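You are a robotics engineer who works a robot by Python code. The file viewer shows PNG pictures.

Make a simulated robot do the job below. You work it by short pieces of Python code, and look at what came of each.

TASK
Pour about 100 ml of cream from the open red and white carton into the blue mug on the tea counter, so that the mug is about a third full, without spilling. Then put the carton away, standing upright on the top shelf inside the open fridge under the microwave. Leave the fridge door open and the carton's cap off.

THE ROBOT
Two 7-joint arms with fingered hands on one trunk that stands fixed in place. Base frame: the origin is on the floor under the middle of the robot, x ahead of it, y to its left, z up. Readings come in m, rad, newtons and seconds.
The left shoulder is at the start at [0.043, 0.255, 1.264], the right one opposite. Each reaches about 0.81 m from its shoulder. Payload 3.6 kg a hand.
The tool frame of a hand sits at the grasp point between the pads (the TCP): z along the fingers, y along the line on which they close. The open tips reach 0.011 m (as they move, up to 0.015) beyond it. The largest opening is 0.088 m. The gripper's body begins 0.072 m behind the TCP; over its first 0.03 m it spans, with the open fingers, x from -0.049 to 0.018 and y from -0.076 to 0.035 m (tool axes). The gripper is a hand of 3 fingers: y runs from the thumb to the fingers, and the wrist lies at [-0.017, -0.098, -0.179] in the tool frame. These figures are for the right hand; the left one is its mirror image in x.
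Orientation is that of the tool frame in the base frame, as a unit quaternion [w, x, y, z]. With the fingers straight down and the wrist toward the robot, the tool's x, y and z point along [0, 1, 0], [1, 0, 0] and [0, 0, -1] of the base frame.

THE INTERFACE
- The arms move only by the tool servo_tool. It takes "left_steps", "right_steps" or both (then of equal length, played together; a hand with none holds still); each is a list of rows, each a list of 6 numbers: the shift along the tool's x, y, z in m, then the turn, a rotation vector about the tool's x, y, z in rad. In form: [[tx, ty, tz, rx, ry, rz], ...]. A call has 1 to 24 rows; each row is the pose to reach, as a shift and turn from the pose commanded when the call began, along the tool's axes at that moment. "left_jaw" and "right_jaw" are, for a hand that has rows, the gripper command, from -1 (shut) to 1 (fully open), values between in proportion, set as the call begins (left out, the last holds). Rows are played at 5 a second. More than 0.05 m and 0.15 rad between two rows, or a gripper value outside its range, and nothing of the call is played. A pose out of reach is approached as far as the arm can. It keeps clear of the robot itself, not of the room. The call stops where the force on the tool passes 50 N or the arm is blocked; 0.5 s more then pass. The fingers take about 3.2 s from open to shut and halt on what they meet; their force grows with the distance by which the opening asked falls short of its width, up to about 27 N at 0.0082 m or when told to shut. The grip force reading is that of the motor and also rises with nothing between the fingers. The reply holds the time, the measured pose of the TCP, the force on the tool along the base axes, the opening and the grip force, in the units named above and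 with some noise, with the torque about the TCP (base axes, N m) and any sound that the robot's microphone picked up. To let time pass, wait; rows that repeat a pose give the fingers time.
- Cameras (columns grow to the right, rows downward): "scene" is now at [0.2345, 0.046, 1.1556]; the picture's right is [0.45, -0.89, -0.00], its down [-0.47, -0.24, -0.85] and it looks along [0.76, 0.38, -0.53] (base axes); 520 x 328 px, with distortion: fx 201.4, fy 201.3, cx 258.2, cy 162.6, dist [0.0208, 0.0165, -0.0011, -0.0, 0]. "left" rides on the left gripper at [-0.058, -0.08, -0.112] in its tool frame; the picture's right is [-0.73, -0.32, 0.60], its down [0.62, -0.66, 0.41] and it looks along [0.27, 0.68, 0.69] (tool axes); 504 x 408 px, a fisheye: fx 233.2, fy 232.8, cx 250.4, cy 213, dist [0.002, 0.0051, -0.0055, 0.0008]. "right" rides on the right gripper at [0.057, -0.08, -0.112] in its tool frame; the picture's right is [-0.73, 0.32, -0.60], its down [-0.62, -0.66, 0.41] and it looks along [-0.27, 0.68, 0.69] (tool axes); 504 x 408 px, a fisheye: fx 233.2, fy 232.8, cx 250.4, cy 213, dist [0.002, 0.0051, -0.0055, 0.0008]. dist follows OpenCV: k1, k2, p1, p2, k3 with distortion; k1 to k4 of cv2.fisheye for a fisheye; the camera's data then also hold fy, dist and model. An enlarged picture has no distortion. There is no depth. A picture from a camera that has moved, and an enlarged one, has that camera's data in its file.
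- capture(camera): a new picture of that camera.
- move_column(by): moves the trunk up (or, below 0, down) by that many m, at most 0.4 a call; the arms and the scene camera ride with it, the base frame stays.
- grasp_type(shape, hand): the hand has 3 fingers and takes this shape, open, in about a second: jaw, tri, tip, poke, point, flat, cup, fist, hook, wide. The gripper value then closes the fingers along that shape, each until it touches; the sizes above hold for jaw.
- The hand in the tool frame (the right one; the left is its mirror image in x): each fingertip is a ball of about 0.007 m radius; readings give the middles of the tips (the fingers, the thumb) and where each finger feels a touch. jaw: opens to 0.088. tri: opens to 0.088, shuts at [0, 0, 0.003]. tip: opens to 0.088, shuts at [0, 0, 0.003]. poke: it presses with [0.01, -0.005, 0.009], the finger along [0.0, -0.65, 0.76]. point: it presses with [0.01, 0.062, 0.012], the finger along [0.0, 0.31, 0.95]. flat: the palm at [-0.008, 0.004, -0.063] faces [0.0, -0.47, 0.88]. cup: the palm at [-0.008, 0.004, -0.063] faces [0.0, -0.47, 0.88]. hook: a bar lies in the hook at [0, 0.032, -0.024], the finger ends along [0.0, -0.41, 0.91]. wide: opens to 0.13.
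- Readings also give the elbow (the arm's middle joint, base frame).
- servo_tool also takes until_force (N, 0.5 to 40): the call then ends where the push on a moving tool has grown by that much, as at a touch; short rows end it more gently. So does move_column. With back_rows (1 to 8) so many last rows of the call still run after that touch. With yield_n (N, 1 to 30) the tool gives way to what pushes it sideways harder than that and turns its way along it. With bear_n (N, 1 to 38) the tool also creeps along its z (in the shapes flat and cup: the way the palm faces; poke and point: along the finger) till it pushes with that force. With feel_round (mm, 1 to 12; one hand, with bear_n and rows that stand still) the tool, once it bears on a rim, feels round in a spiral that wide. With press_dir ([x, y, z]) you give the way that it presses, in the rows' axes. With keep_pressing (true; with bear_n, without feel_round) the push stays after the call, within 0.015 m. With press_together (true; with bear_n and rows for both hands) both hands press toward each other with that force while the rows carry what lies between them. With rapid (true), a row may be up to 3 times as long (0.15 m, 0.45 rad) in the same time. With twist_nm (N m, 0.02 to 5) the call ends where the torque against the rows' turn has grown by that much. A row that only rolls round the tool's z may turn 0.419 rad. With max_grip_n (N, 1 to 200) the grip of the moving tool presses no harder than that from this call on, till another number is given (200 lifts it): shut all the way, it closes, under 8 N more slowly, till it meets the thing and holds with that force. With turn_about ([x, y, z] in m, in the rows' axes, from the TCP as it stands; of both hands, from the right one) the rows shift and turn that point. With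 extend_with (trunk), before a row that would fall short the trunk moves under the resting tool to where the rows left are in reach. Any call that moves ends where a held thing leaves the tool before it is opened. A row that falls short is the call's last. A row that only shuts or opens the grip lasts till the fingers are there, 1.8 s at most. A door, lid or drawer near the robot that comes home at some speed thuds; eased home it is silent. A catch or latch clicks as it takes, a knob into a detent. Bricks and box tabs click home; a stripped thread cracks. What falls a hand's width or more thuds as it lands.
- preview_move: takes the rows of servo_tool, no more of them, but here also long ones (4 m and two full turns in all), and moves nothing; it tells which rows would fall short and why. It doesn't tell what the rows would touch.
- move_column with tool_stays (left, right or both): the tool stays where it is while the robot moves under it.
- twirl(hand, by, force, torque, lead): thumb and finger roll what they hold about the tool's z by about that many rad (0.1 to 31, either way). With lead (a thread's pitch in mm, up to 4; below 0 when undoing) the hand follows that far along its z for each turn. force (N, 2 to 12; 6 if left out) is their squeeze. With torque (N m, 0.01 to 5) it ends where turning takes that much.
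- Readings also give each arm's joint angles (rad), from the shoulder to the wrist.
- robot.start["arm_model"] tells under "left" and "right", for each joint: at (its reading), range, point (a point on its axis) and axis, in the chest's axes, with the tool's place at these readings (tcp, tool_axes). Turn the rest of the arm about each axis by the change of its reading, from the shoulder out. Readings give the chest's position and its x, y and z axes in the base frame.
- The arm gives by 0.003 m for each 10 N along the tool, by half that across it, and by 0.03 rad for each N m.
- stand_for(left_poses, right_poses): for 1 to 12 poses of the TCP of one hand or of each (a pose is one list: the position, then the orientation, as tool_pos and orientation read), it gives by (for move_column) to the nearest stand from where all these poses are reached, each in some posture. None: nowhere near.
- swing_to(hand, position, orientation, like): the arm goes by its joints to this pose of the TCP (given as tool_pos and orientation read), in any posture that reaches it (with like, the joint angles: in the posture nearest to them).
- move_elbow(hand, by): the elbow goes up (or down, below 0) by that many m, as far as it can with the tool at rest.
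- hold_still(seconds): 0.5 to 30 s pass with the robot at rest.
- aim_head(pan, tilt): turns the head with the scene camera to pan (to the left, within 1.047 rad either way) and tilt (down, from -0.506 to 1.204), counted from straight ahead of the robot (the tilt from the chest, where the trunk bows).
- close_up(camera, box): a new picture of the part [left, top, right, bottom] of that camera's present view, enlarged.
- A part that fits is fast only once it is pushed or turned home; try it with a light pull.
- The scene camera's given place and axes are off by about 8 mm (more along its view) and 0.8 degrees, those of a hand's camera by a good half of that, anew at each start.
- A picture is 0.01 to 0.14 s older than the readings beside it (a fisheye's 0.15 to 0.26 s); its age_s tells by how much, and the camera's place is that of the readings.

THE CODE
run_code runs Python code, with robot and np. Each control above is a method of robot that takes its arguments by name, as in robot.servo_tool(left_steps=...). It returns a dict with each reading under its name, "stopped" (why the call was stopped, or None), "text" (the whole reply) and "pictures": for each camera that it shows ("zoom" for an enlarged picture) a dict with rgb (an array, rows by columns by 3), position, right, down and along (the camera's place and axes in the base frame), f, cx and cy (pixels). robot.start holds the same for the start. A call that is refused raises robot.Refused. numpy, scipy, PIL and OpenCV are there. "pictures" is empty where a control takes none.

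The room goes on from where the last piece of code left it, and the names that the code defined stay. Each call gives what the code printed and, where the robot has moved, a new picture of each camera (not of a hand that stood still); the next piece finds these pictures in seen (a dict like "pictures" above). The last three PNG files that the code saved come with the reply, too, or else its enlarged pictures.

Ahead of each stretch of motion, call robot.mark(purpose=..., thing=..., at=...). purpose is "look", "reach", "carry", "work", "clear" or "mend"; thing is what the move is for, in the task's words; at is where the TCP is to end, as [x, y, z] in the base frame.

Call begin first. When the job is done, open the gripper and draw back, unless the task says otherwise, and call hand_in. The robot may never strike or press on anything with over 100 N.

Request:
begin()

```text
The code runs in /workdir/runs/start0.
time_s: 0.0
left_tool_pos: [0.4343, 0.3959, 1.229]
left_orientation: [0.0, 0.708, 0.706, -0.001]
left_wrist_force: [0.2, -0.6, -0.1]
left_wrist_torque: [0.0, 0.03, 0.01]
left_finger_gap: 0.0875
left_gripper_force: 0.2
left_shape: jaw
left_fingertips: [[-0.0099, 0.0513, 0.003], [0.0098, 0.0512, 0.0032], [0.0004, -0.0511, 0.0008]]
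left_joint angles: [0.949, 1.018, -0.103, 2.058, 1.15, -1.955, 0.501]
left_elbow: [0.1929, 0.5174, 1.1836]
right_tool_pos: [0.4131, 0.0198, 1.2999]
right_orientation: [0.0, 0.708, 0.706, 0.0]
right_wrist_force: [0.1, 0.4, -0.5]
right_wrist_torque: [-0.01, -0.03, 0.0]
right_finger_gap: 0.0874
right_gripper_force: 0.1
right_shape: jaw
right_fingertips: [[0.0105, 0.0517, 0.0033], [-0.0104, 0.0507, 0.0031], [0.0, -0.0508, 0.0006]]
right_joint angles: [1.899, 0.098, -1.122, 1.749, 1.236, -2.014, 1.489]
right_elbow: [0.343, -0.2606, 1.36]
trunk travel left (down, up): [-0.407, 0.351]
chest position: [0.0267, 0.0016, 1.2648]
chest axes: [[0.998, -0.0001, -0.0626], [0.0, 1.0, -0.0012], [0.0626, 0.0012, 0.998]]
head pan, tilt: [0.469, 0.553]
at 0 s; pictures: scene, right, left
```

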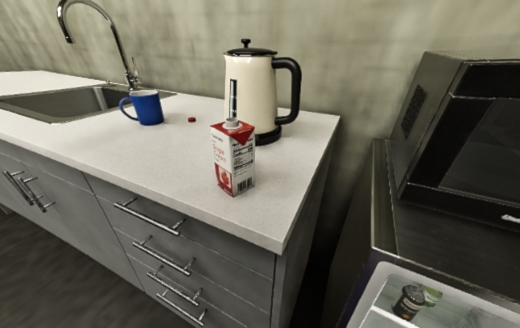

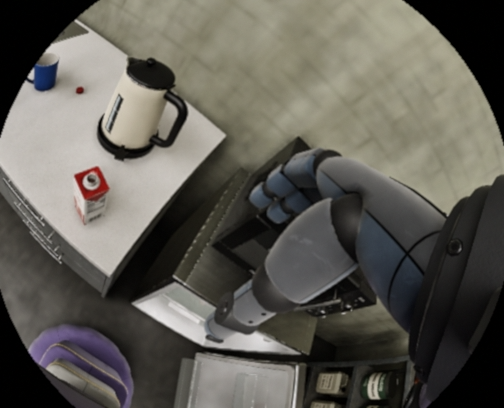

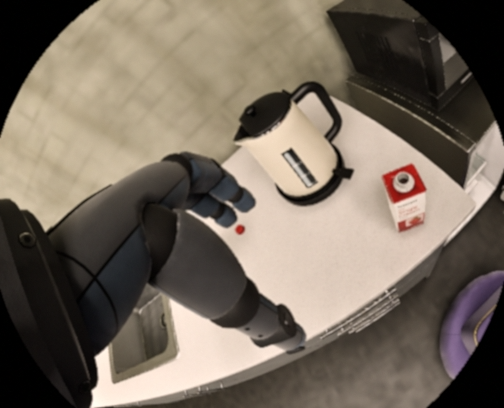

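```python
import json
S=robot.start
for k,v in S.items():
    if k not in('pictures','text'): print(k,v)
for c,p in S['pictures'].items():
    print(c,{k:(v if k!='rgb' else v.shape) for k,v in p.items()})
z1=robot.close_up(camera='scene',box=[190,105,280,205])
z2=robot.close_up(camera='scene',box=[105,75,205,140])
print(z1['text']);print({k:v for k,v in z1['pictures']['zoom'].items() if k!='rgb'})
```

```text
stopped None
time_s 0.0
left_tool_pos [0.4343, 0.3959, 1.229]
left_orientation [0.0, 0.708, 0.706, -0.001]
left_wrist_force [0.2, -0.6, -0.1]
left_wrist_torque [0.0, 0.03, 0.01]
left_finger_gap 0.0875
left_gripper_force 0.2
left_shape jaw
left_fingertips [[-0.0099, 0.0513, 0.003], [0.0098, 0.0512, 0.0032], [0.0004, -0.0511, 0.0008]]
left_joint angles [0.949, 1.018, -0.103, 2.058, 1.15, -1.955, 0.501]
left_elbow [0.1929, 0.5174, 1.1836]
right_tool_pos [0.4131, 0.0198, 1.2999]
right_orientation [0.0, 0.708, 0.706, 0.0]
right_wrist_force [0.1, 0.4, -0.5]
right_wrist_torque [-0.01, -0.03, 0.0]
right_finger_gap 0.0874
right_gripper_force 0.1
right_shape jaw
right_fingertips [[0.0105, 0.0517, 0.0033], [-0.0104, 0.0507, 0.0031], [0.0, -0.0508, 0.0006]]
right_joint angles [1.899, 0.098, -1.122, 1.749, 1.236, -2.014, 1.489]
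right_elbow [0.343, -0.2606, 1.36]
trunk travel left (down, up) [-0.407, 0.351]
chest position [0.0267, 0.0016, 1.2648]
chest axes [[0.998, -0.0001, -0.0626], [0.0, 1.0, -0.0012], [0.0626, 0.0012, 0.998]]
head pan, tilt [0.469, 0.553]
arm_model {'left': {'at': [0.94981, 1.01788, -0.10315, 2.05722, 1.14982, -1.95459, 0.50091], 'range': [[-1.15192, 2.96706], [-0.40143, 2.56563], [-2.56563, 2.56563], [0.03491, 2.51327], [-2.86234, 2.86234], [-2.00713, 2.00713], [-3.00197, 3.00197]], 'point': [[0.0164, 0.185, 0.0009], [0.0164, 0.2531, 0.001], [0.0564, 0.3328, -0.0274], [0.1688, 0.5171, -0.0715], [0.223, 0.4971, 0.006], [0.296, 0.4097, 0.1653], [0.3318, 0.4098, 0.1236]], 'axis': [[0.0001, -1.0, -0.0012], [0.5795, -0.001, 0.815], [-0.428, -0.8514, 0.3033], [0.6302, -0.5217, -0.575], [-0.3727, 0.4465, -0.8135], [-0.3641, -0.8767, -0.3144], [-0.6519, -0.0012, 0.7583]], 'slides': [False, False, False, False, False, False, False], 'tcp': [0.4051, 0.3932, -0.007], 'tool_axes': [[-0.0001, 1.0, 0.0015], [0.9979, 0.0, 0.0643], [0.0643, 0.0015, -0.9979]]}, 'right': {'at': [1.89927, 0.09826, -1.12242, 1.74865, 1.23499, -2.01463, 1.48807], 'range': [[-1.15192, 2.96706], [-0.40143, 2.56563], [-2.56563, 2.56563], [0.03491, 2.51327], [-2.86234, 2.86234], [-2.00713, 2.00713], [-3.00197, 3.00197]], 'point': [[0.0164, -0.1881, 0.0005], [0.0164, -0.2562, 0.0004], [0.1045, -0.2654, 0.0307], [0.3083, -0.2608, 0.1141], [0.3145, -0.1761, 0.1603], [0.2709, 0.0001, 0.2339], [0.3067, 0.0002, 0.1922]], 'axis': [[0.0001, -1.0, -0.0012], [0.3252, 0.0012, -0.9456], [0.9411, -0.0985, 0.3236], [-0.3333, -0.4324, 0.8378], [-0.2229, 0.8996, 0.3756], [0.7551, -0.0844, 0.6501], [0.6525, 0.0007, -0.7578]], 'slides': [False, False, False, False, False, False, False], 'tcp': [0.3801, 0.0171, 0.0617], 'tool_axes':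 [[0.0008, 1.0, 0.0017], [0.9979, -0.0009, 0.0651], [0.0651, 0.0016, -0.9979]]}}
scene {'position': array([0.2345, 0.046 , 1.1556]), 'right': array([ 4.524e-01, -8.918e-01, -2.000e-04]), 'down': array([-0.4716, -0.239 , -0.8488]), 'along': array([ 0.7569,  0.384 , -0.5287]), 'f': 201.4, 'cx': 258.2, 'cy': 162.6, 'fy': 201.3, 'dist': array([ 0.0208,  0.0165, -0.0011, -0.    ,  0.    ]), 'model': 'radial', 'age_s': 0.039, 'rgb': (328, 520, 3)}
right {'position': array([0.3336, 0.0776, 1.4129]), 'right': array([ 0.319 , -0.734 ,  0.5996]), 'down': array([-0.6664, -0.6236, -0.4088]), 'along': array([ 0.6739, -0.2692, -0.688 ]), 'f': 233.2, 'cx': 250.4, 'cy': 213.0, 'fy': 232.8, 'dist': array([ 0.002 ,  0.0051, -0.0055,  0.0008]), 'model': 'fisheye', 'age_s': 0.232, 'rgb': (408, 504, 3)}
left {'position': array([0.3545, 0.3392, 1.3406]), 'right': array([-0.3198, -0.7351, -0.5979]), 'down': array([-0.6654,  0.6234, -0.4106]), 'along': array([ 0.6746,  0.2666, -0.6884]), 'f': 233.2, 'cx': 250.4, 'cy': 213.0, 'fy': 232.8, 'dist': array([ 0.002 ,  0.0051, -0.0055,  0.0008]), 'model': 'fisheye', 'age_s': 0.224, 'rgb': (408, 504, 3)}
3.28 times; it has an f, cx and cy of its own
{'position': array([0.2345, 0.046 , 1.1556]), 'right': array([ 4.524e-01, -8.918e-01, -2.000e-04]), 'down': array([-0.4716, -0.239 , -0.8488]), 'along': array([ 0.7569,  0.384 , -0.5287]), 'f': 660.2, 'cx': 335.7, 'cy': 188.2, 'age_s': 0.039}
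at 0 s; pictures: 002_zoom.png, 003_zoom.png
```

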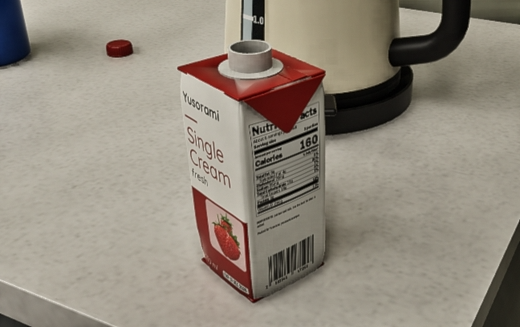

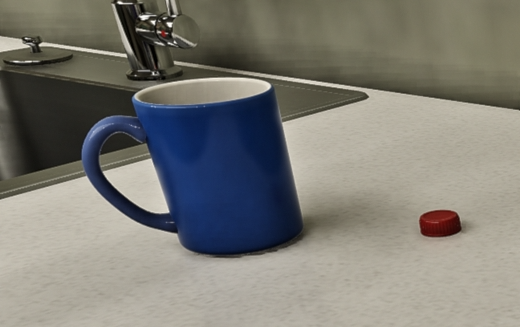

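```python
from PIL import Image, ImageDraw
import cv2
from scipy.spatial.transform import Rotation as Rot
def Z(r): return r['pictures']['zoom']
def save(p,name,scale=2,grid=None):
    a=p['rgb'] if isinstance(p,dict) else p
    im=Image.fromarray(a).resize((int(a.shape[1]*scale),int(a.shape[0]*scale)),Image.LANCZOS)
    im.save(name); return im
def ray(p,u,v):
    fy=p.get('fy',p['f'])
    K=np.array([[p['f'],0,p['cx']],[0,fy,p['cy']],[0,0,1.]])
    pt=np.array([[[u,v]]],float)
    if 'dist' in p and p.get('dist') is not None:
        if p['model']=='fisheye': x,y=cv2.fisheye.undistortPoints(pt,K,np.array(p['dist'],float))[0,0]
        else: x,y=cv2.undistortPoints(pt,K,np.array(p['dist'],float))[0,0]
    else: x,y=(u-p['cx'])/p['f'],(v-p['cy'])/fy
    d=x*np.array(p['right'])+y*np.array(p['down'])+np.array(p['along'])
    return np.array(p['position']),d/np.linalg.norm(d)
def proj(p,P):
    P=np.atleast_2d(P)-p['position']
    c=np.stack([P@p['right'],P@p['down'],P@p['along']],1)
    fy=p.get('fy',p['f'])
    K=np.array([[p['f'],0,p['cx']],[0,fy,p['cy']],[0,0,1.]])
    if 'dist' in p and p.get('dist') is not None:
        if p['model']=='fisheye':
            r=np.hypot(c[:,0],c[:,1]);th=np.arctan2(r,c[:,2]);k=p['dist']
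            td=th*(1+k[0]*th**2+k[1]*th**4+k[2]*th**6+k[3]*th**8)
            return np.stack([p['cx']+p['f']*td*c[:,0]/r,p['cy']+fy*td*c[:,1]/r],1)
        return cv2.projectPoints(c,np.zeros(3),np.zeros(3),K,np.array(p['dist'],float))[0][:,0]
    return np.stack([p['cx']+p['f']*c[:,0]/c[:,2],p['cy']+fy*c[:,1]/c[:,2]],1)
def tri(*obs):
    A=np.zeros((3,3));b=np.zeros(3);rs=[]
    for p,u,v in obs:
        o,d=ray(p,u,v);M=np.eye(3)-np.outer(d,d);A+=M;b+=M@o;rs.append((o,M))
    X=np.linalg.solve(A,b)
    return X,[round(float(np.linalg.norm(M@(X-o))),4) for o,M in rs]
def onz(p,u,v,z):
    o,d=ray(p,u,v);return o+d*(z-o[2])/d[2]
np.set_printoptions(precision=4,suppress=True)
sC=Z(z1);sM=Z(z2)
lC=Z(robot.close_up(camera='left',box=[360,155,450,240]))
rC=Z(robot.close_up(camera='right',box=[55,160,130,230]))
rM=Z(robot.close_up(camera='right',box=[15,40,95,105]))
save(sC,'a.png');save(lC,'b.png');save(rC,'c.png')
```

```text
at 0 s; pictures: a.png, b.png, c.png
```

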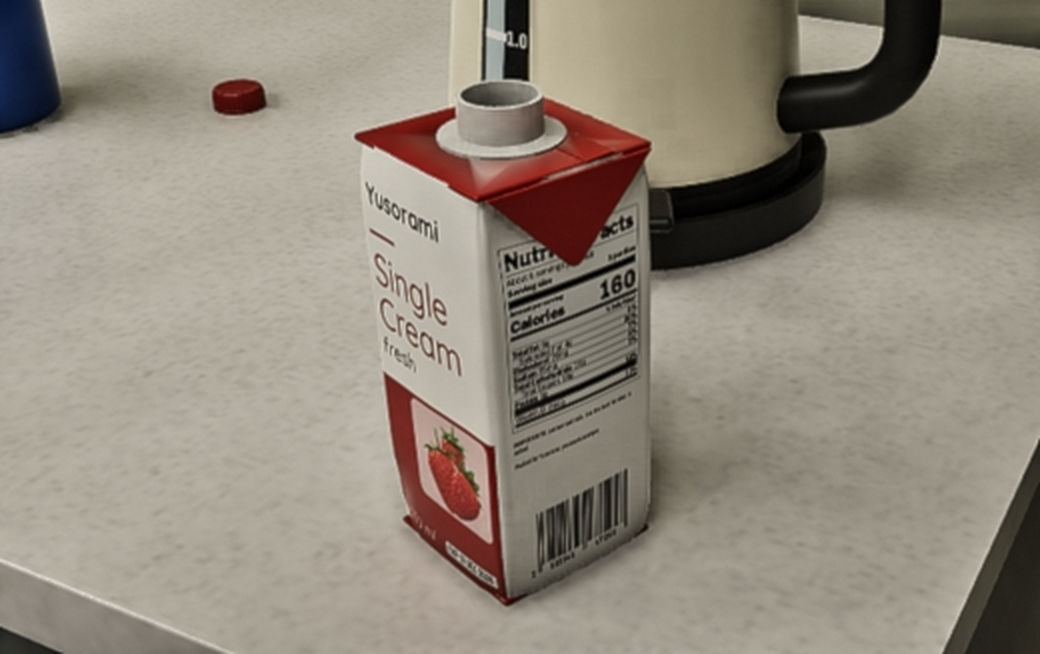

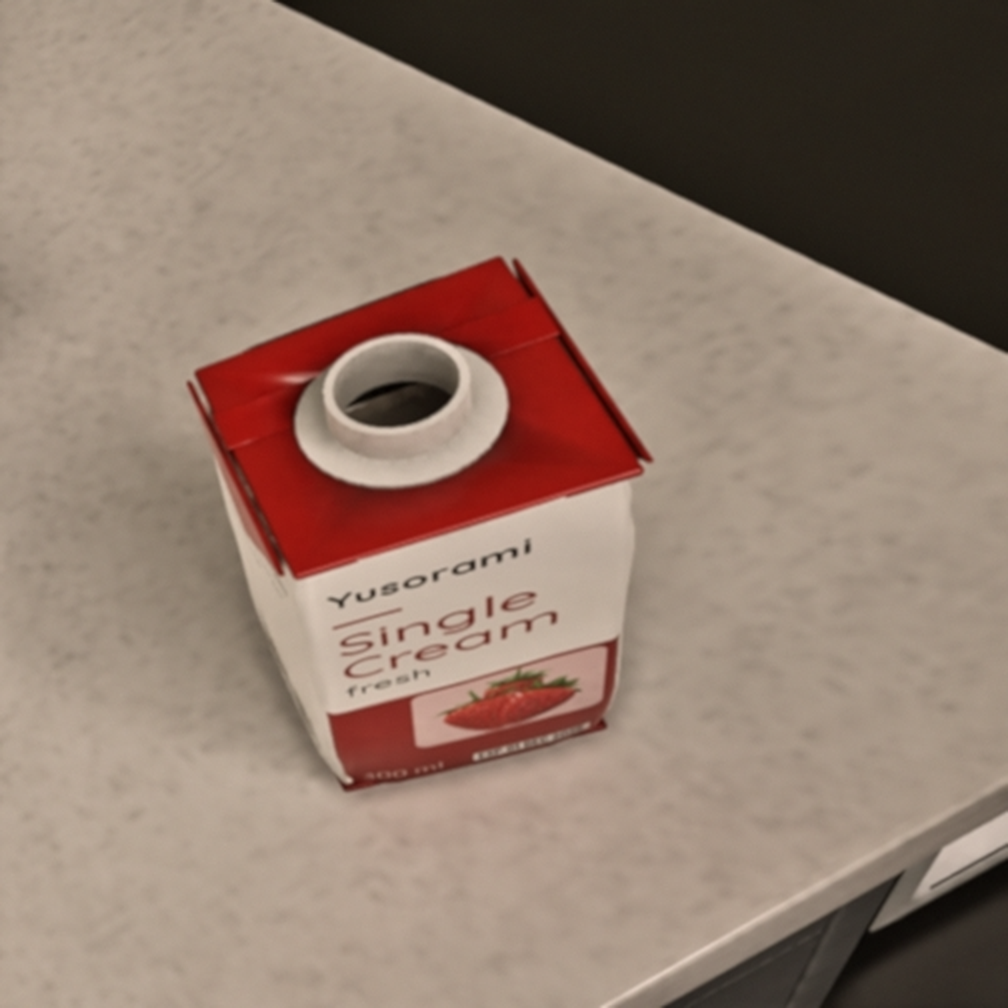

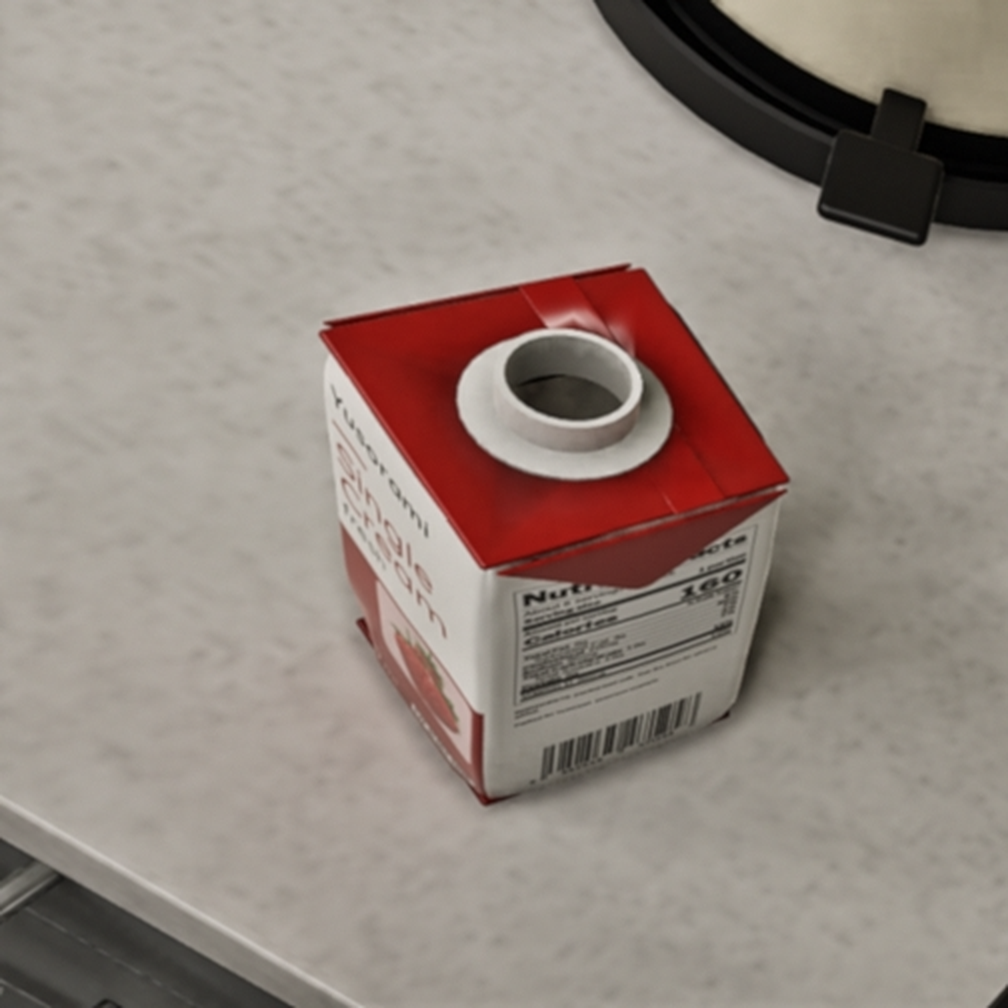

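```python
def T2(*obs): return tri(*[(p,u/2-.25,v/2-.25) for p,u,v in obs])
pts={
'topFL':[(sC,356,136),(lC,298,578),(rC,320,333)],
'topFR':[(sC,477,200),(lC,643,470),(rC,484,567)],
'topBR':[(sC,650,143),(lC,502,257),(rC,789,481)],
'topBL':[(lC,196,372),(rC,644,269)],
'botFL':[(sC,404,520),(lC,343,790),(rC,356,622)],
'botFR':[(sC,507,604),(lC,607,727),(rC,486,805)],
'botBR':[(sC,648,527),(rC,729,716)],
'spout':[(sC,500,95),(lC,396,383),(rC,573,376)],
}
for k,o in pts.items():
    print(k,T2(*o), T2(*o[-2:]))
save(sM,'a.png');save(rM,'b.png')
```

```text
topFL (array([0.4915, 0.2612, 1.0289]), [0.0069, 0.0025, 0.0064]) (array([0.4941, 0.2587, 1.0292]), [0.0033, 0.0033])
topFR (array([0.4733, 0.2125, 1.0281]), [0.0061, 0.0027, 0.0059]) (array([0.4751, 0.2102, 1.0296]), [0.0034, 0.0034])
topBR (array([0.5222, 0.1929, 1.0281]), [0.0052, 0.0028, 0.0054]) (array([0.5235, 0.1908, 1.0294]), [0.0034, 0.0034])
topBL (array([0.5433, 0.2395, 1.029 ]), [0.0032, 0.0032]) (array([0.5433, 0.2395, 1.029 ]), [0.0032, 0.0032])
botFL (array([0.4934, 0.262 , 0.9028]), [0.0089, 0.0034, 0.0066]) (array([0.4961, 0.259 , 0.9061]), [0.0027, 0.0027])
botFR (array([0.4748, 0.2132, 0.9025]), [0.0079, 0.0033, 0.0066]) (array([0.4769, 0.2107, 0.9068]), [0.0033, 0.0033])
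botBR (array([0.5326, 0.2003, 0.8894]), [0.005, 0.005]) (array([0.5326, 0.2003, 0.8894]), [0.005, 0.005])
spout (array([0.5073, 0.2271, 1.0405]), [0.0062, 0.0028, 0.0061]) (array([0.5092, 0.2246, 1.0414]), [0.0035, 0.0035])
at 0 s; pictures: a.png, b.png
```

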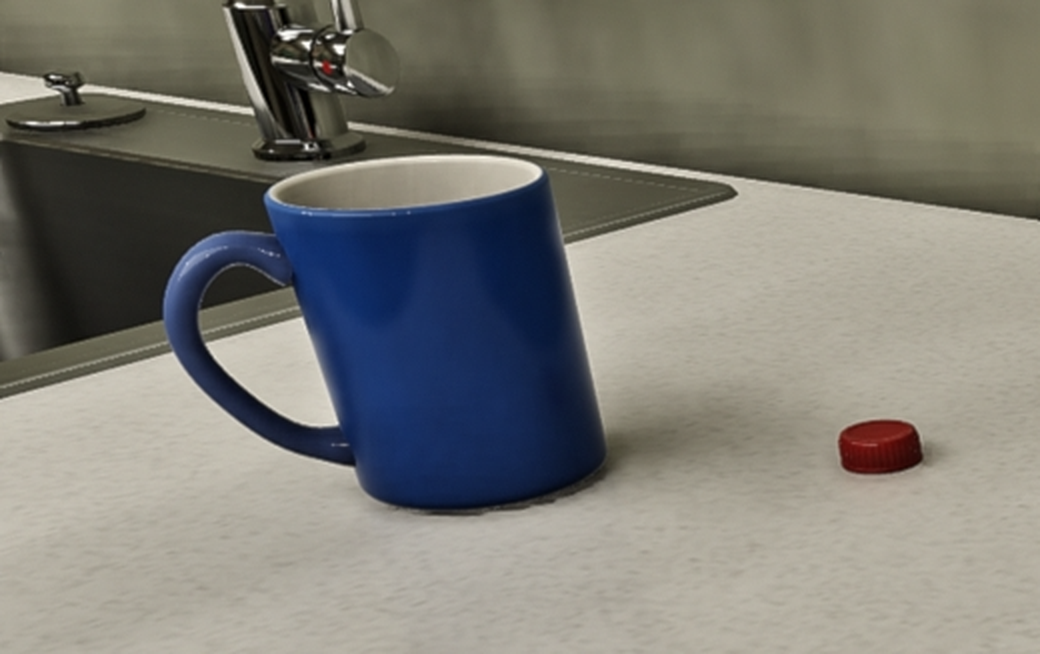

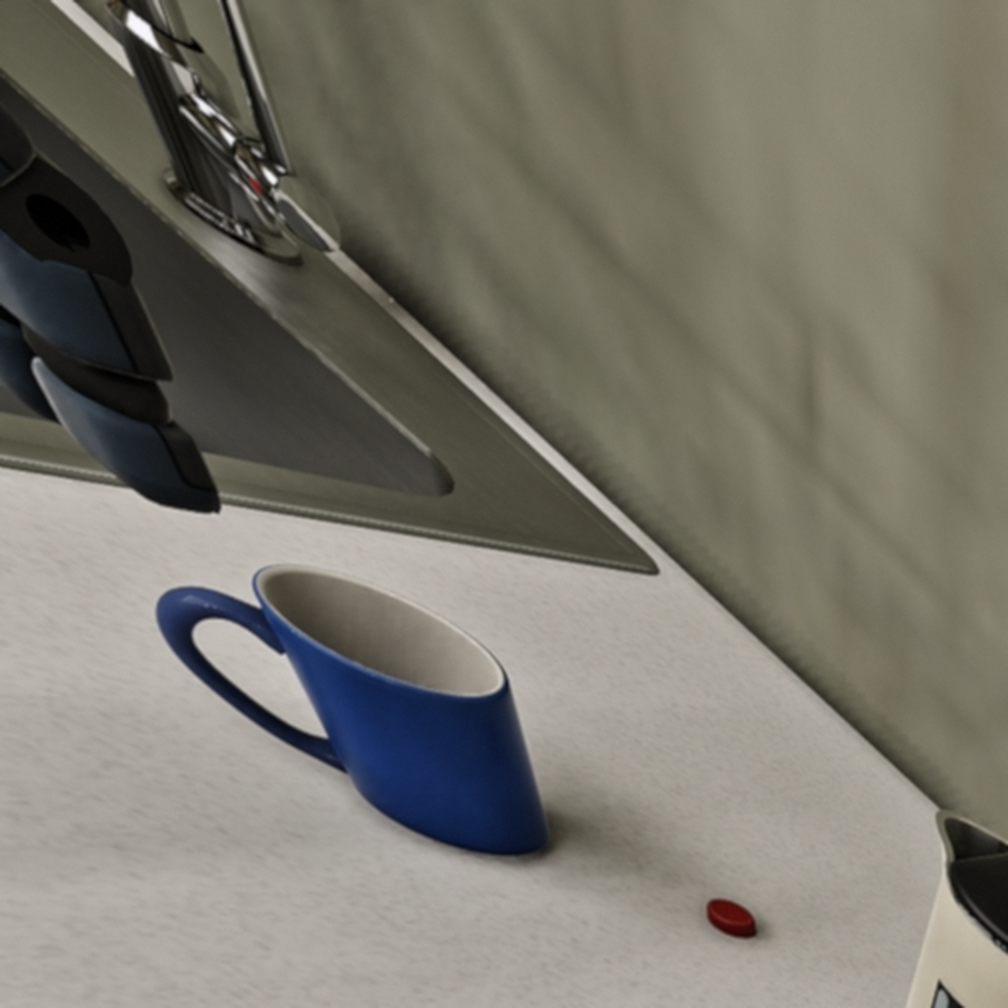

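```python
lK=Z(robot.close_up(camera='left',box=[210,200,270,260]))
sK=Z(robot.close_up(camera='scene',box=[200,25,350,150]))
sE=Z(robot.close_up(camera='scene',box=[240,200,420,300]))
lE=Z(robot.close_up(camera='left',box=[420,130,500,250]))
rE=Z(robot.close_up(camera='right',box=[80,230,220,340]))
robot.mark(purpose='look',thing='open fridge',at=S['right_tool_pos'])
r=robot.aim_head(pan=-0.45,tilt=0.95)
print(r['text'])
save(sE,'a.png');save(lE,'b.png');save(rE,'c.png')
```

```text
time_s: 1.6
left_tool_pos: [0.4339, 0.3956, 1.2288]
left_orientation: [0.0, 0.708, 0.706, -0.001]
left_wrist_force: [0.4, 0.3, 0.3]
left_wrist_torque: [0.04, -0.01, -0.01]
left_finger_gap: 0.0875
left_gripper_force: 0.0
left_shape: jaw
left_fingertips: [[-0.0099, 0.0513, 0.003], [0.0098, 0.0512, 0.0032], [0.0004, -0.0511, 0.0008]]
left_joint angles: [0.949, 1.018, -0.103, 2.058, 1.152, -1.955, 0.503]
left_elbow: [0.1929, 0.5174, 1.1836]
right_tool_pos: [0.4132, 0.0194, 1.2997]
right_orientation: [0.0, 0.708, 0.706, -0.001]
right_wrist_force: [-0.2, -0.3, 0.9]
right_wrist_torque: [-0.01, 0.0, 0.0]
right_finger_gap: 0.0874
right_gripper_force: 0.0
right_shape: jaw
right_fingertips: [[0.0105, 0.0517, 0.0033], [-0.0104, 0.0507, 0.0031], [0.0, -0.0508, 0.0006]]
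right_joint angles: [1.899, 0.099, -1.122, 1.749, 1.236, -2.016, 1.487]
right_elbow: [0.343, -0.2606, 1.36]
trunk travel left (down, up): [-0.407, 0.351]
chest position: [0.0266, 0.0016, 1.2648]
chest axes: [[0.998, -0.0001, -0.0626], [0.0, 1.0, -0.0012], [0.0626, 0.0012, 0.998]]
head pan, tilt: [-0.45, 0.949]
at 2 s; pictures: scene, a.png, b.png, c.png
```

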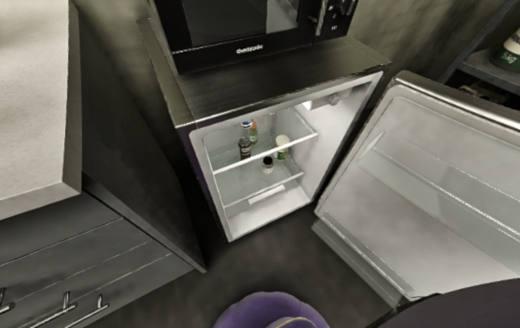

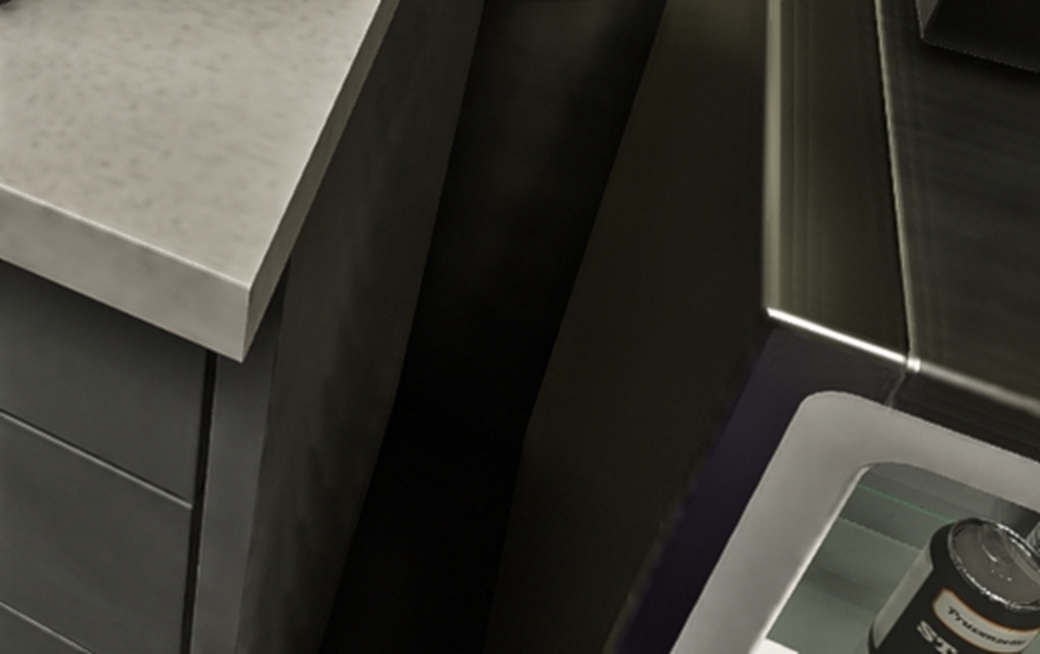

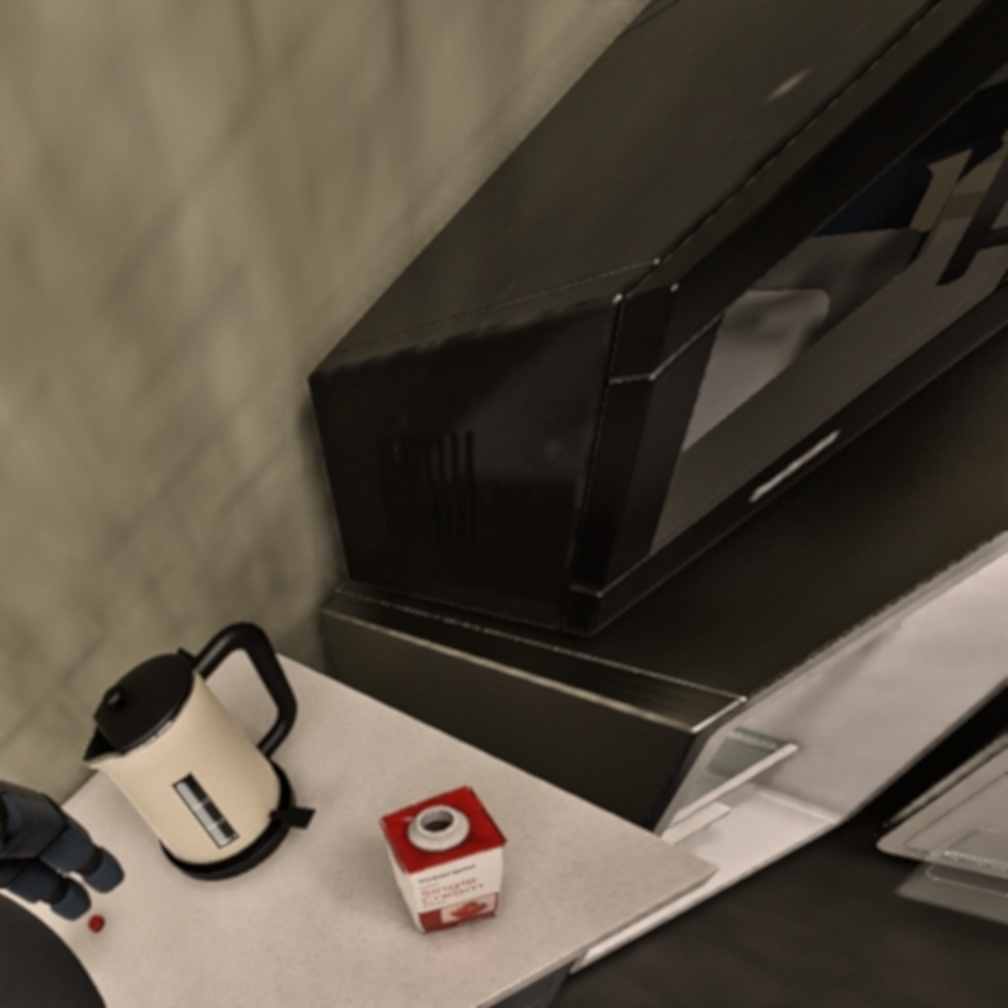

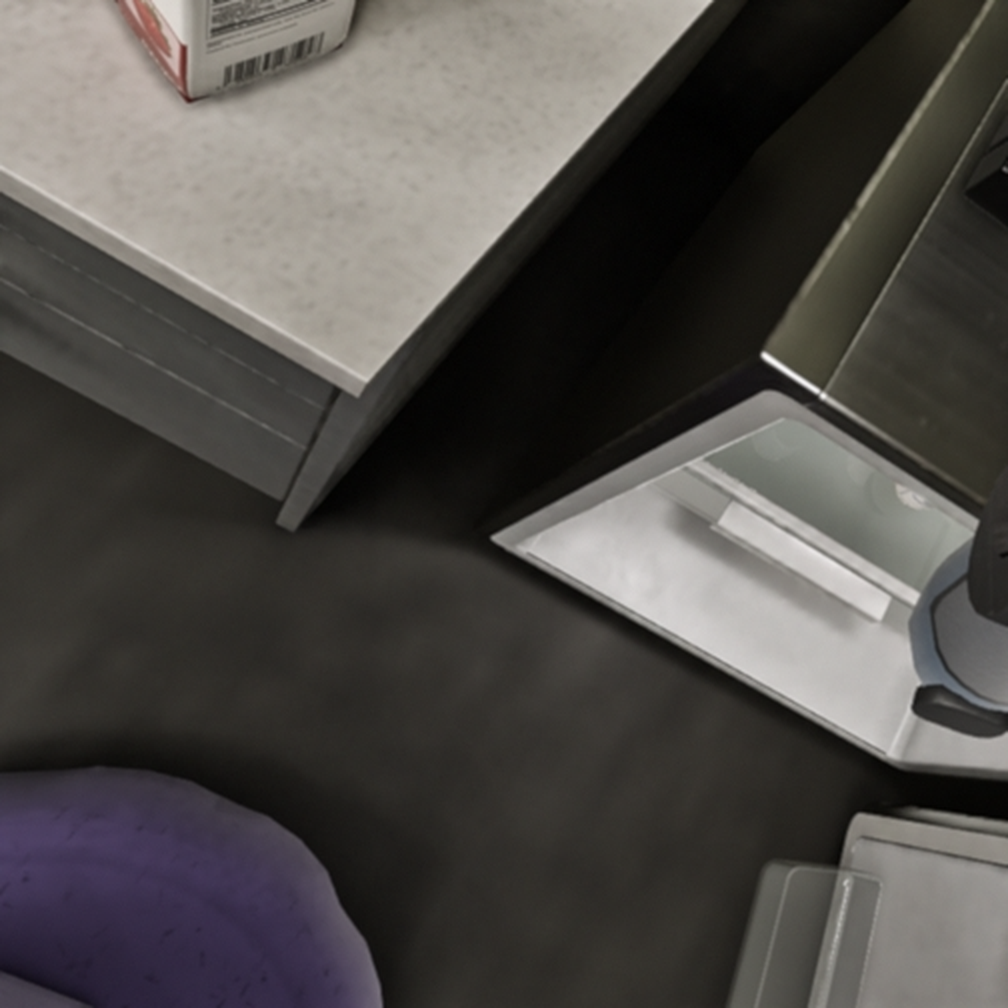

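```python
sF0=seen['scene']
print({k:v for k,v in sF0.items() if k!='rgb'})
sF=Z(robot.close_up(camera='scene',box=[165,60,400,250]))
sF2=Z(robot.close_up(camera='scene',box=[195,95,335,190]))
lF=Z(robot.close_up(camera='left',box=[465,130,504,210]))
save(sF,'a.png',3);save(sF2,'b.png',3);save(lF,'c.png')
```

```text
{'position': array([ 0.2174, -0.033 ,  1.1202]), 'right': array([-0.4357, -0.9001,  0.0023]), 'down': array([-0.7339,  0.3537, -0.5798]), 'along': array([ 0.5211, -0.2543, -0.8147]), 'f': 201.4, 'cx': 258.2, 'cy': 162.6, 'fy': 201.3, 'dist': array([ 0.0208,  0.0165, -0.0011, -0.    ,  0.    ]), 'model': 'radial', 'age_s': 0.046}
at 2 s; pictures: a.png, b.png, c.png
```

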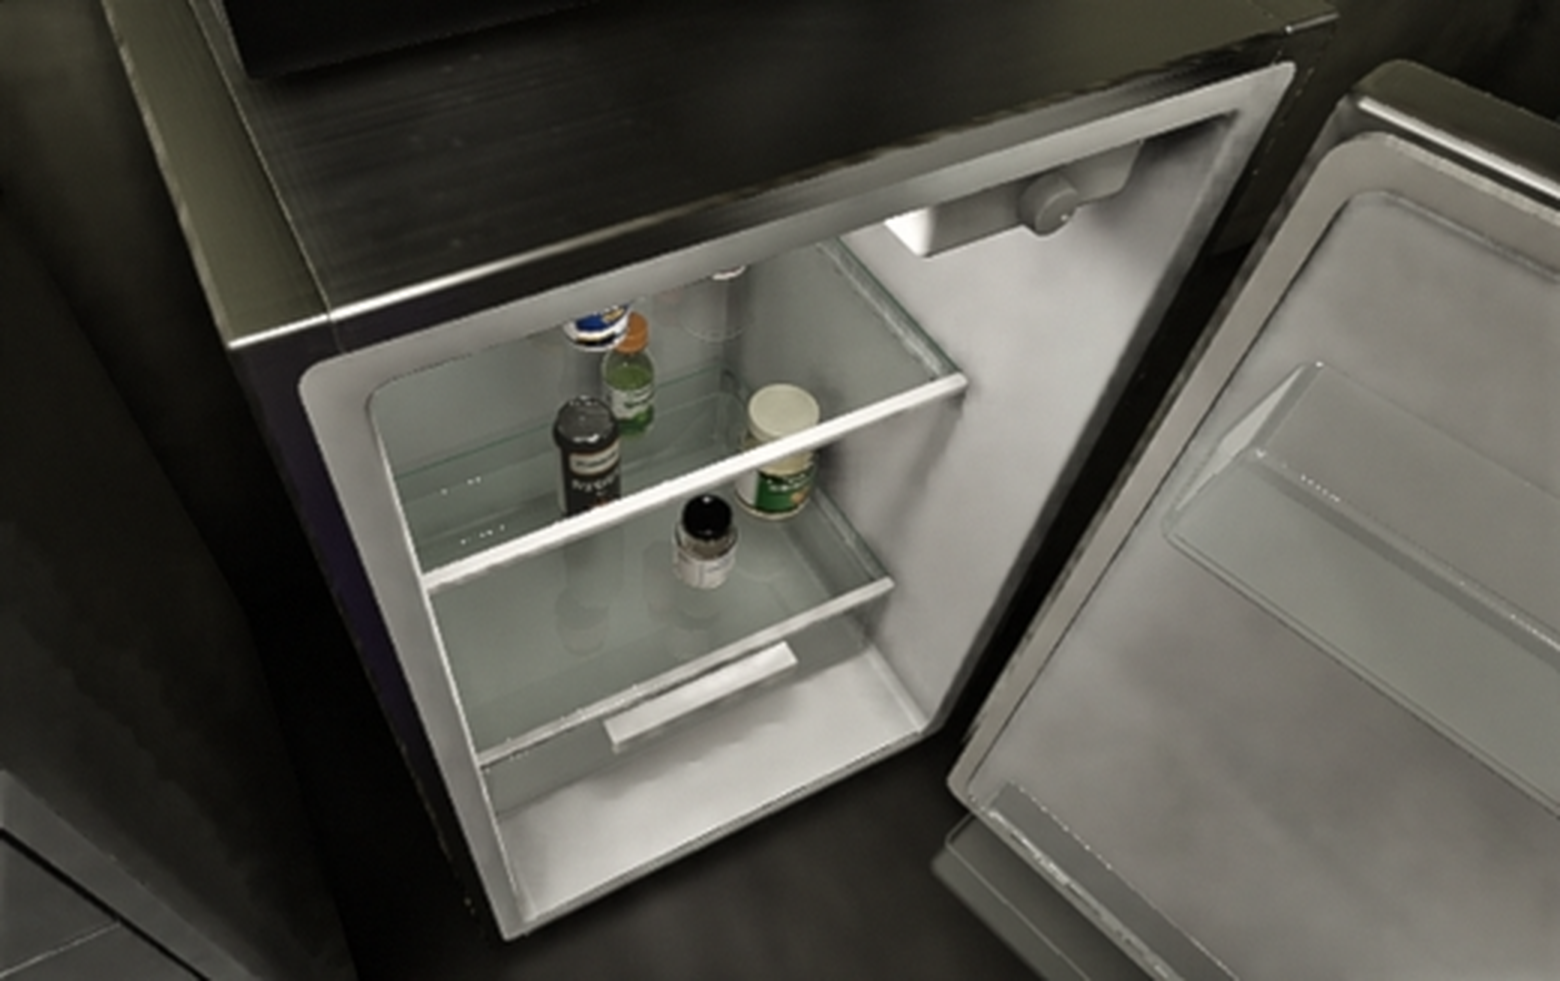

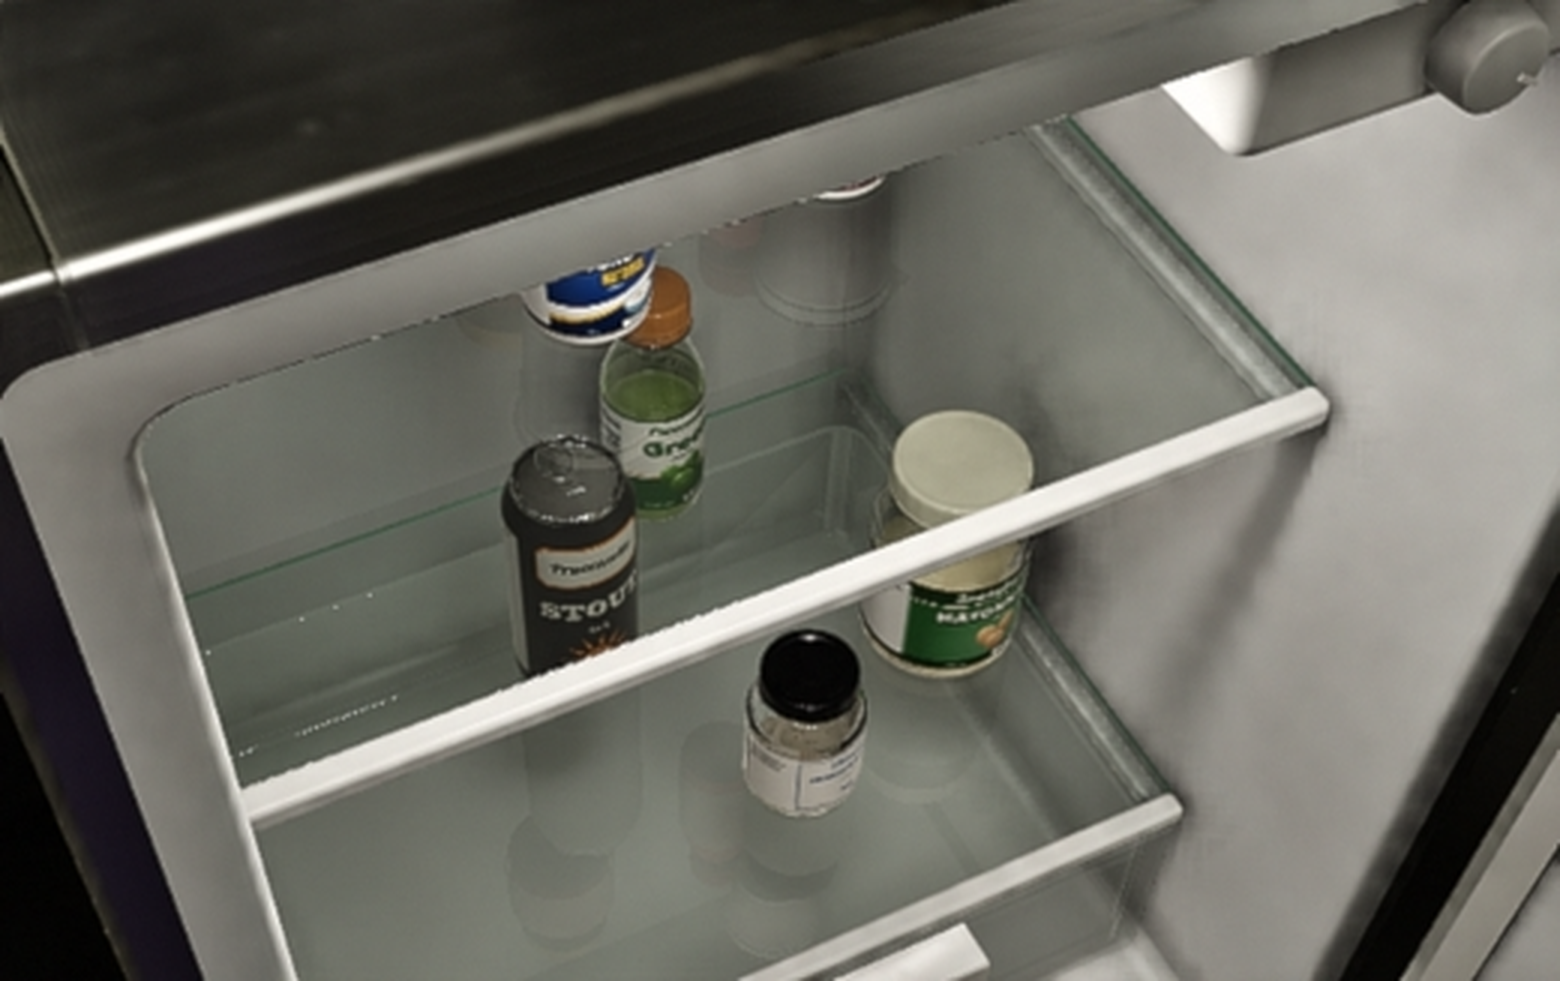

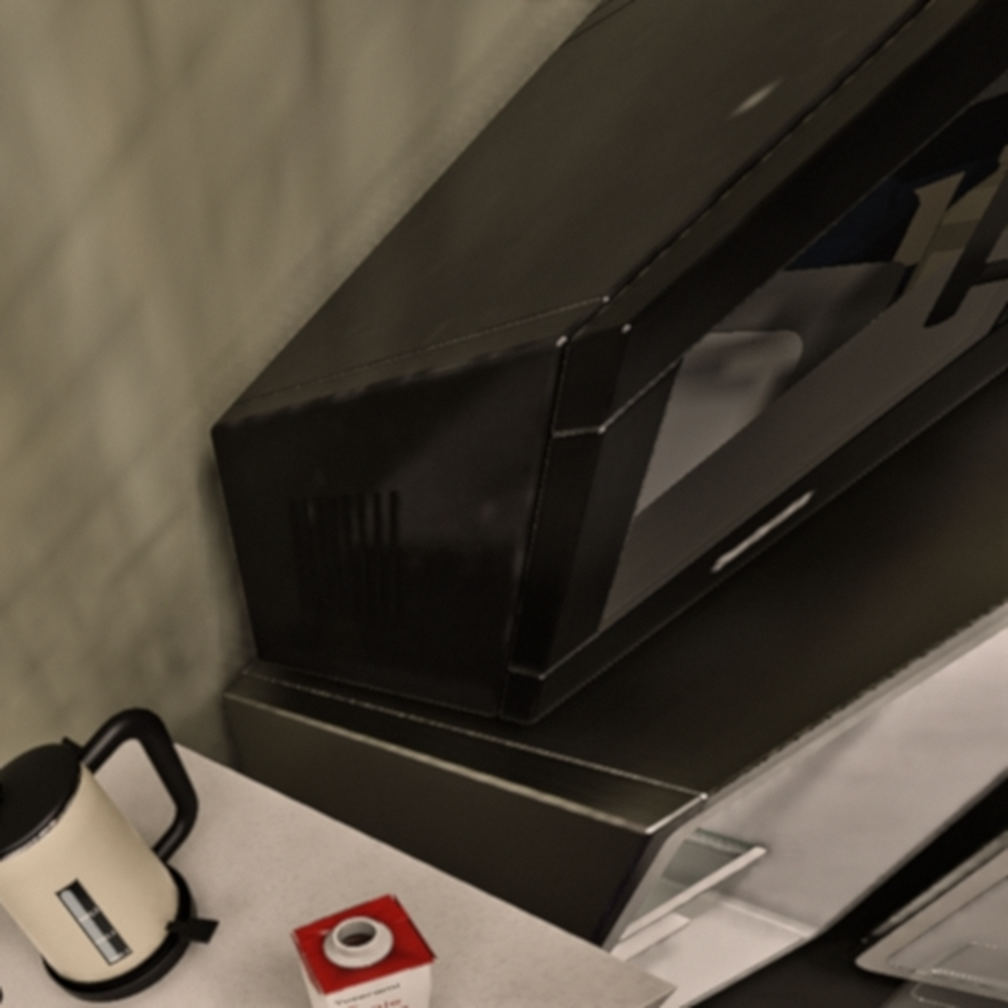

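```python
def TS(*obs): return tri(*[(p,(u+.5)/s-.5,(v+.5)/s-.5) for p,s,u,v in obs])
def RS(p,s,u,v): return ray(p,(u+.5)/s-.5,(v+.5)/s-.5)
def OZ(p,s,u,v,z): return onz(p,(u+.5)/s-.5,(v+.5)/s-.5,z)
print('fridge TL',TS((sF,3,230,346),(sE,2,768,313),(rE,2,763,355),(lE,2,693,731)),TS((rE,2,763,355),(lE,2,693,731)))
print('fridge seam',TS((sF,3,329,317),(sE,2,912,363),(rE,2,821,396),(lE,2,744,699)),TS((rE,2,821,396),(lE,2,744,699)))
print('counter corner',TS((sE,2,248,286),(rE,2,365,381),(lE,2,717,871)),TS((rE,2,365,381),(lE,2,717,871)))
print('low shelf R',TS((sF,3,892,581),(lE,2,797,746)))
print('crisper handle R',TS((sF,3,797,659),(lE,2,730,811),(rE,2,880,619)))
print('crisper handle L',TS((sF,3,615,745),(rE,2,717,525)))
print('floor R',TS((sF,3,926,728),(lE,2,838,820),(rE,2,892,756)))
print('floor L',TS((sF,3,506,939),(rE,2,492,539)))
print('cap',TS((sM,2,880,432),(rM,2,730,913)),TS((S['pictures']['scene'],1,191.5,119.5),(S['pictures']['left'],1,240,229.5),(S['pictures']['right'],1,79.5,90)))
print('mug rim',TS((sM,2,406,183),(rM,2,380,630)))
for z in (0.9,0.905): print('mug bottom',OZ(sM,2,480,465,z),OZ(rM,2,447,800,z),'cap',OZ(sM,2,880,432,z+.011),OZ(rM,2,730,913,z+.011))
```

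```text
fridge TL (array([ 0.5333, -0.0243,  0.8449]), [0.0113, 0.011, 0.0085, 0.0004]) (array([ 0.5398, -0.0311,  0.8373]), [0.0033, 0.0033])
fridge seam (array([ 0.5319, -0.0609,  0.8462]), [0.0111, 0.0108, 0.0079, 0.0006]) (array([ 0.5374, -0.0669,  0.8409]), [0.0033, 0.0033])
counter corner (array([0.429 , 0.1   , 0.8939]), [0.0046, 0.0057, 0.0033]) (array([0.4297, 0.1001, 0.9006]), [0.0037, 0.0037])
low shelf R (array([ 0.6326, -0.5004,  0.2298]), [0.0056, 0.0056])
crisper handle R (array([ 0.619 , -0.3986,  0.1751]), [0.0129, 0.0026, 0.0137])
crisper handle L (array([ 0.6087, -0.1903,  0.1981]), [0.0158, 0.0158])
floor R (array([ 0.5402, -0.5364,  0.0418]), [0.0154, 0.0031, 0.0124])
floor L (array([ 0.5163, -0.0323,  0.1158]), [0.0176, 0.0176])
cap (array([0.7553, 0.566 , 0.9073]), [0.0092, 0.0092]) (array([0.7486, 0.5562, 0.9103]), [0.0135, 0.0057, 0.0079])
mug rim (array([0.6758, 0.6707, 0.9985]), [0.0098, 0.0098])
mug bottom [0.6762 0.6923 0.9   ] [0.6881 0.6717 0.9   ] cap [0.7432 0.5668 0.911 ] [0.7577 0.5549 0.911 ]
mug bottom [0.6676 0.6797 0.905 ] [0.6846 0.6659 0.905 ] cap [0.7328 0.5561 0.916 ] [0.7535 0.5502 0.916 ]
at 2 s; pictures: none, as the robot has not moved
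```

```python
from scipy.optimize import least_squares
for p in (sC,sM,sK,sE,sF,sF2,sF0,S['pictures']['scene']): p['cam']='scene'
for p in (lC,lK,lE,lF,S['pictures']['left']): p['cam']='left'
for p in (rC,rM,rE,S['pictures']['right']): p['cam']='right'
CAL={c:np.zeros(6) for c in('scene','left','right')}
def cor(p,cal=None):
    e=(cal or CAL)[p['cam']]
    R=np.stack([p['right'],p['down'],p['along']],1)
    q=dict(p);R2=R@Rot.from_rotvec(e[:3]).as_matrix()
    q['position']=p['position']+R@e[3:];q['right'],q['down'],q['along']=R2.T
    return q
s0,l0,r0=[S['pictures'][c] for c in('scene','left','right')]
OBS={k:[(p,2,u,v) for p,u,v in o] for k,o in pts.items()}
OBS.update({
'fTL':[(sF,3,230,346),(sE,2,768,313),(rE,2,763,355),(lE,2,693,731)],
'fseam':[(sF,3,329,317),(sE,2,912,363),(rE,2,821,396),(lE,2,744,699)],
'cc':[(sE,2,248,286),(rE,2,365,381),(lE,2,717,871),(sF0,1,62,181)],
'lsR':[(sF,3,892,581),(lE,2,797,746)],
'chR':[(sF,3,797,659),(lE,2,730,811),(rE,2,880,619)],
'chL':[(sF,3,615,745),(rE,2,717,525)],
'flR':[(sF,3,926,728),(lE,2,838,820),(rE,2,892,756)],
'flL':[(sF,3,506,939),(rE,2,492,539)],
'cap':[(sM,2,880,432),(rM,2,730,913),(lE,2,96,921)],
'mug':[(sM,2,406,183),(rM,2,380,630)],
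'red':[(sM,2,327,68),(rM,2,256,186)],
'sinkc':[(sM,2,737,192),(rM,2,659,571)],
})
def TS(*obs): return tri(*[(cor(p),(u+.5)/s-.5,(v+.5)/s-.5) for p,s,u,v in obs])
def RS(p,s,u,v): return ray(cor(p),(u+.5)/s-.5,(v+.5)/s-.5)
def OZ(p,s,u,v,z): return onz(cor(p),(u+.5)/s-.5,(v+.5)/s-.5,z)
def camray(p,s,u,v):
    o,d=ray(p,(u+.5)/s-.5,(v+.5)/s-.5);R=np.stack([p['right'],p['down'],p['along']],1);return R,o,np.linalg.solve(R,d)
def BA(extra=None,known={}):
    names=list(OBS);cams=list(CAL)
    x0=np.concatenate([CAL[c] for c in cams]+[known[n][0] if n in known else TS(*OBS[n])[0] for n in names])
    pre=[(i,p['cam'],*camray(p,s,u,v),max(0.0012,0.9/p['f'])) for i,n in enumerate(names) for p,s,u,v in OBS[n]]
    def f(x):
        cal={c:x[6*i:6*i+6] for i,c in enumerate(cams)};X=x[18:].reshape(-1,3);P=dict(zip(names,X));r=[]
        dR={c:Rot.from_rotvec(cal[c][:3]).as_matrix() for c in cams}
        for c in cams:
            k=1 if c=='scene' else .55
            r+=list(cal[c][:3]/(k*np.radians(.6)))+list(cal[c][3:]/(k*np.array([.005,.005,.008])))
        for i,c,R,o,d,sg in pre:
            v=dR[c].T@(np.linalg.solve(R,X[i]-o)-cal[c][3:]);v/=np.linalg.norm(v)
            r+=list((v-d/np.linalg.norm(d))/sg)
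        for a,b in(('topFL','topFR'),('topFL','topBR'),('topFL','topBL'),('botFL','botFR'),('botFL','botBR')): r.append((P[a][2]-P[b][2])/.001)
        for a,b in(('topFL','botFL'),('topFR','botFR'),('topBR','botBR')): r+=list((P[a]-P[b])[:2]/.001)
        r+=[(P['cc'][2]-P['botFR'][2]+.0005)/.001,(P['sinkc'][2]-P['cc'][2]-.002)/.002,(P['chR'][2]-P['chL'][2])/.003,(P['fTL'][2]-P['fseam'][2])/.002]
        for n,(X0,sg) in known.items(): r+=list((P[n]-X0)/sg)
        if extra: r+=extra(P)
        return np.array(r)
    s=least_squares(f,x0,loss='soft_l1',x_scale=.01)
    for i,c in enumerate(cams): CAL[c]=s.x[6*i:6*i+6];print(c,np.degrees(CAL[c][:3]),CAL[c][3:])
    P=dict(zip(names,s.x[18:].reshape(-1,3)))
    for n in names: print(n,P[n],TS(*OBS[n])[1] if len(OBS[n])>1 else '')
    print('cost',s.cost);return P
P=BA()
rK=Z(robot.close_up(camera='right',box=[85,45,200,170]));rK['cam']='right'
lK2=Z(robot.close_up(camera='left',box=[225,70,360,215]));lK2['cam']='left'
save(sK,'a.png');save(rK,'b.png');save(lK2,'c.png')
```

```text
scene [ 0.6469  0.6772 -0.0685] [ 0.0019 -0.0043  0.0136]
left [-0.1654  0.4848 -0.3542] [-0.0016 -0.0022  0.0015]
right [ 0.0374 -0.3083  0.0382] [-0.0015  0.0037 -0.0001]
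topFL [0.4908 0.2574 1.0329] [0.0002, 0.0002, 0.0001]
topFR [0.4723 0.2093 1.0329] [0.0001, 0.0001, 0.0001]
topBR [0.5199 0.1905 1.0331] [0.0, 0.0, 0.0001]
topBL [0.5392 0.2387 1.0328] [0.0, 0.0]
botFL [0.4912 0.2572 0.9143] [0.0001, 0.0004, 0.0004]
botFR [0.4727 0.2096 0.9145] [0.0001, 0.0001, 0.0002]
botBR [0.5197 0.1911 0.9147] [0.0001, 0.0001]
spout [0.5059 0.2239 1.0444] [0.0002, 0.0002, 0.0003]
fTL [ 0.5327 -0.0263  0.8506] [0.0003, 0.0005, 0.0002, 0.0006]
fseam [ 0.5316 -0.0621  0.8515] [0.0008, 0.0003, 0.0002, 0.0011]
cc [0.426  0.1001 0.9133] [0.0006, 0.0002, 0.0013, 0.0009]
lsR [ 0.6348 -0.5123  0.2398] [0.0, 0.0]
chR [ 0.608  -0.389   0.2185] [0.0027, 0.0028, 0.0007]
chL [ 0.6043 -0.1944  0.2185] [0.0007, 0.0007]
flR [ 0.5306 -0.518   0.0955] [0.0008, 0.0012, 0.0011]
flL [ 0.5231 -0.0422  0.099 ] [0.0006, 0.0006]
cap [0.7393 0.541  0.9253] [0.0006, 0.0008, 0.0011]
mug [0.6686 0.6477 1.0085] [0.0007, 0.0007]
red [0.9451 1.0754 0.9662] [0.0008, 0.0008]
sinkc [1.0047 0.8741 0.9154] [0.0005, 0.0005]
cost 10.539571177789277
at 2 s; pictures: a.png, b.png, c.png
```

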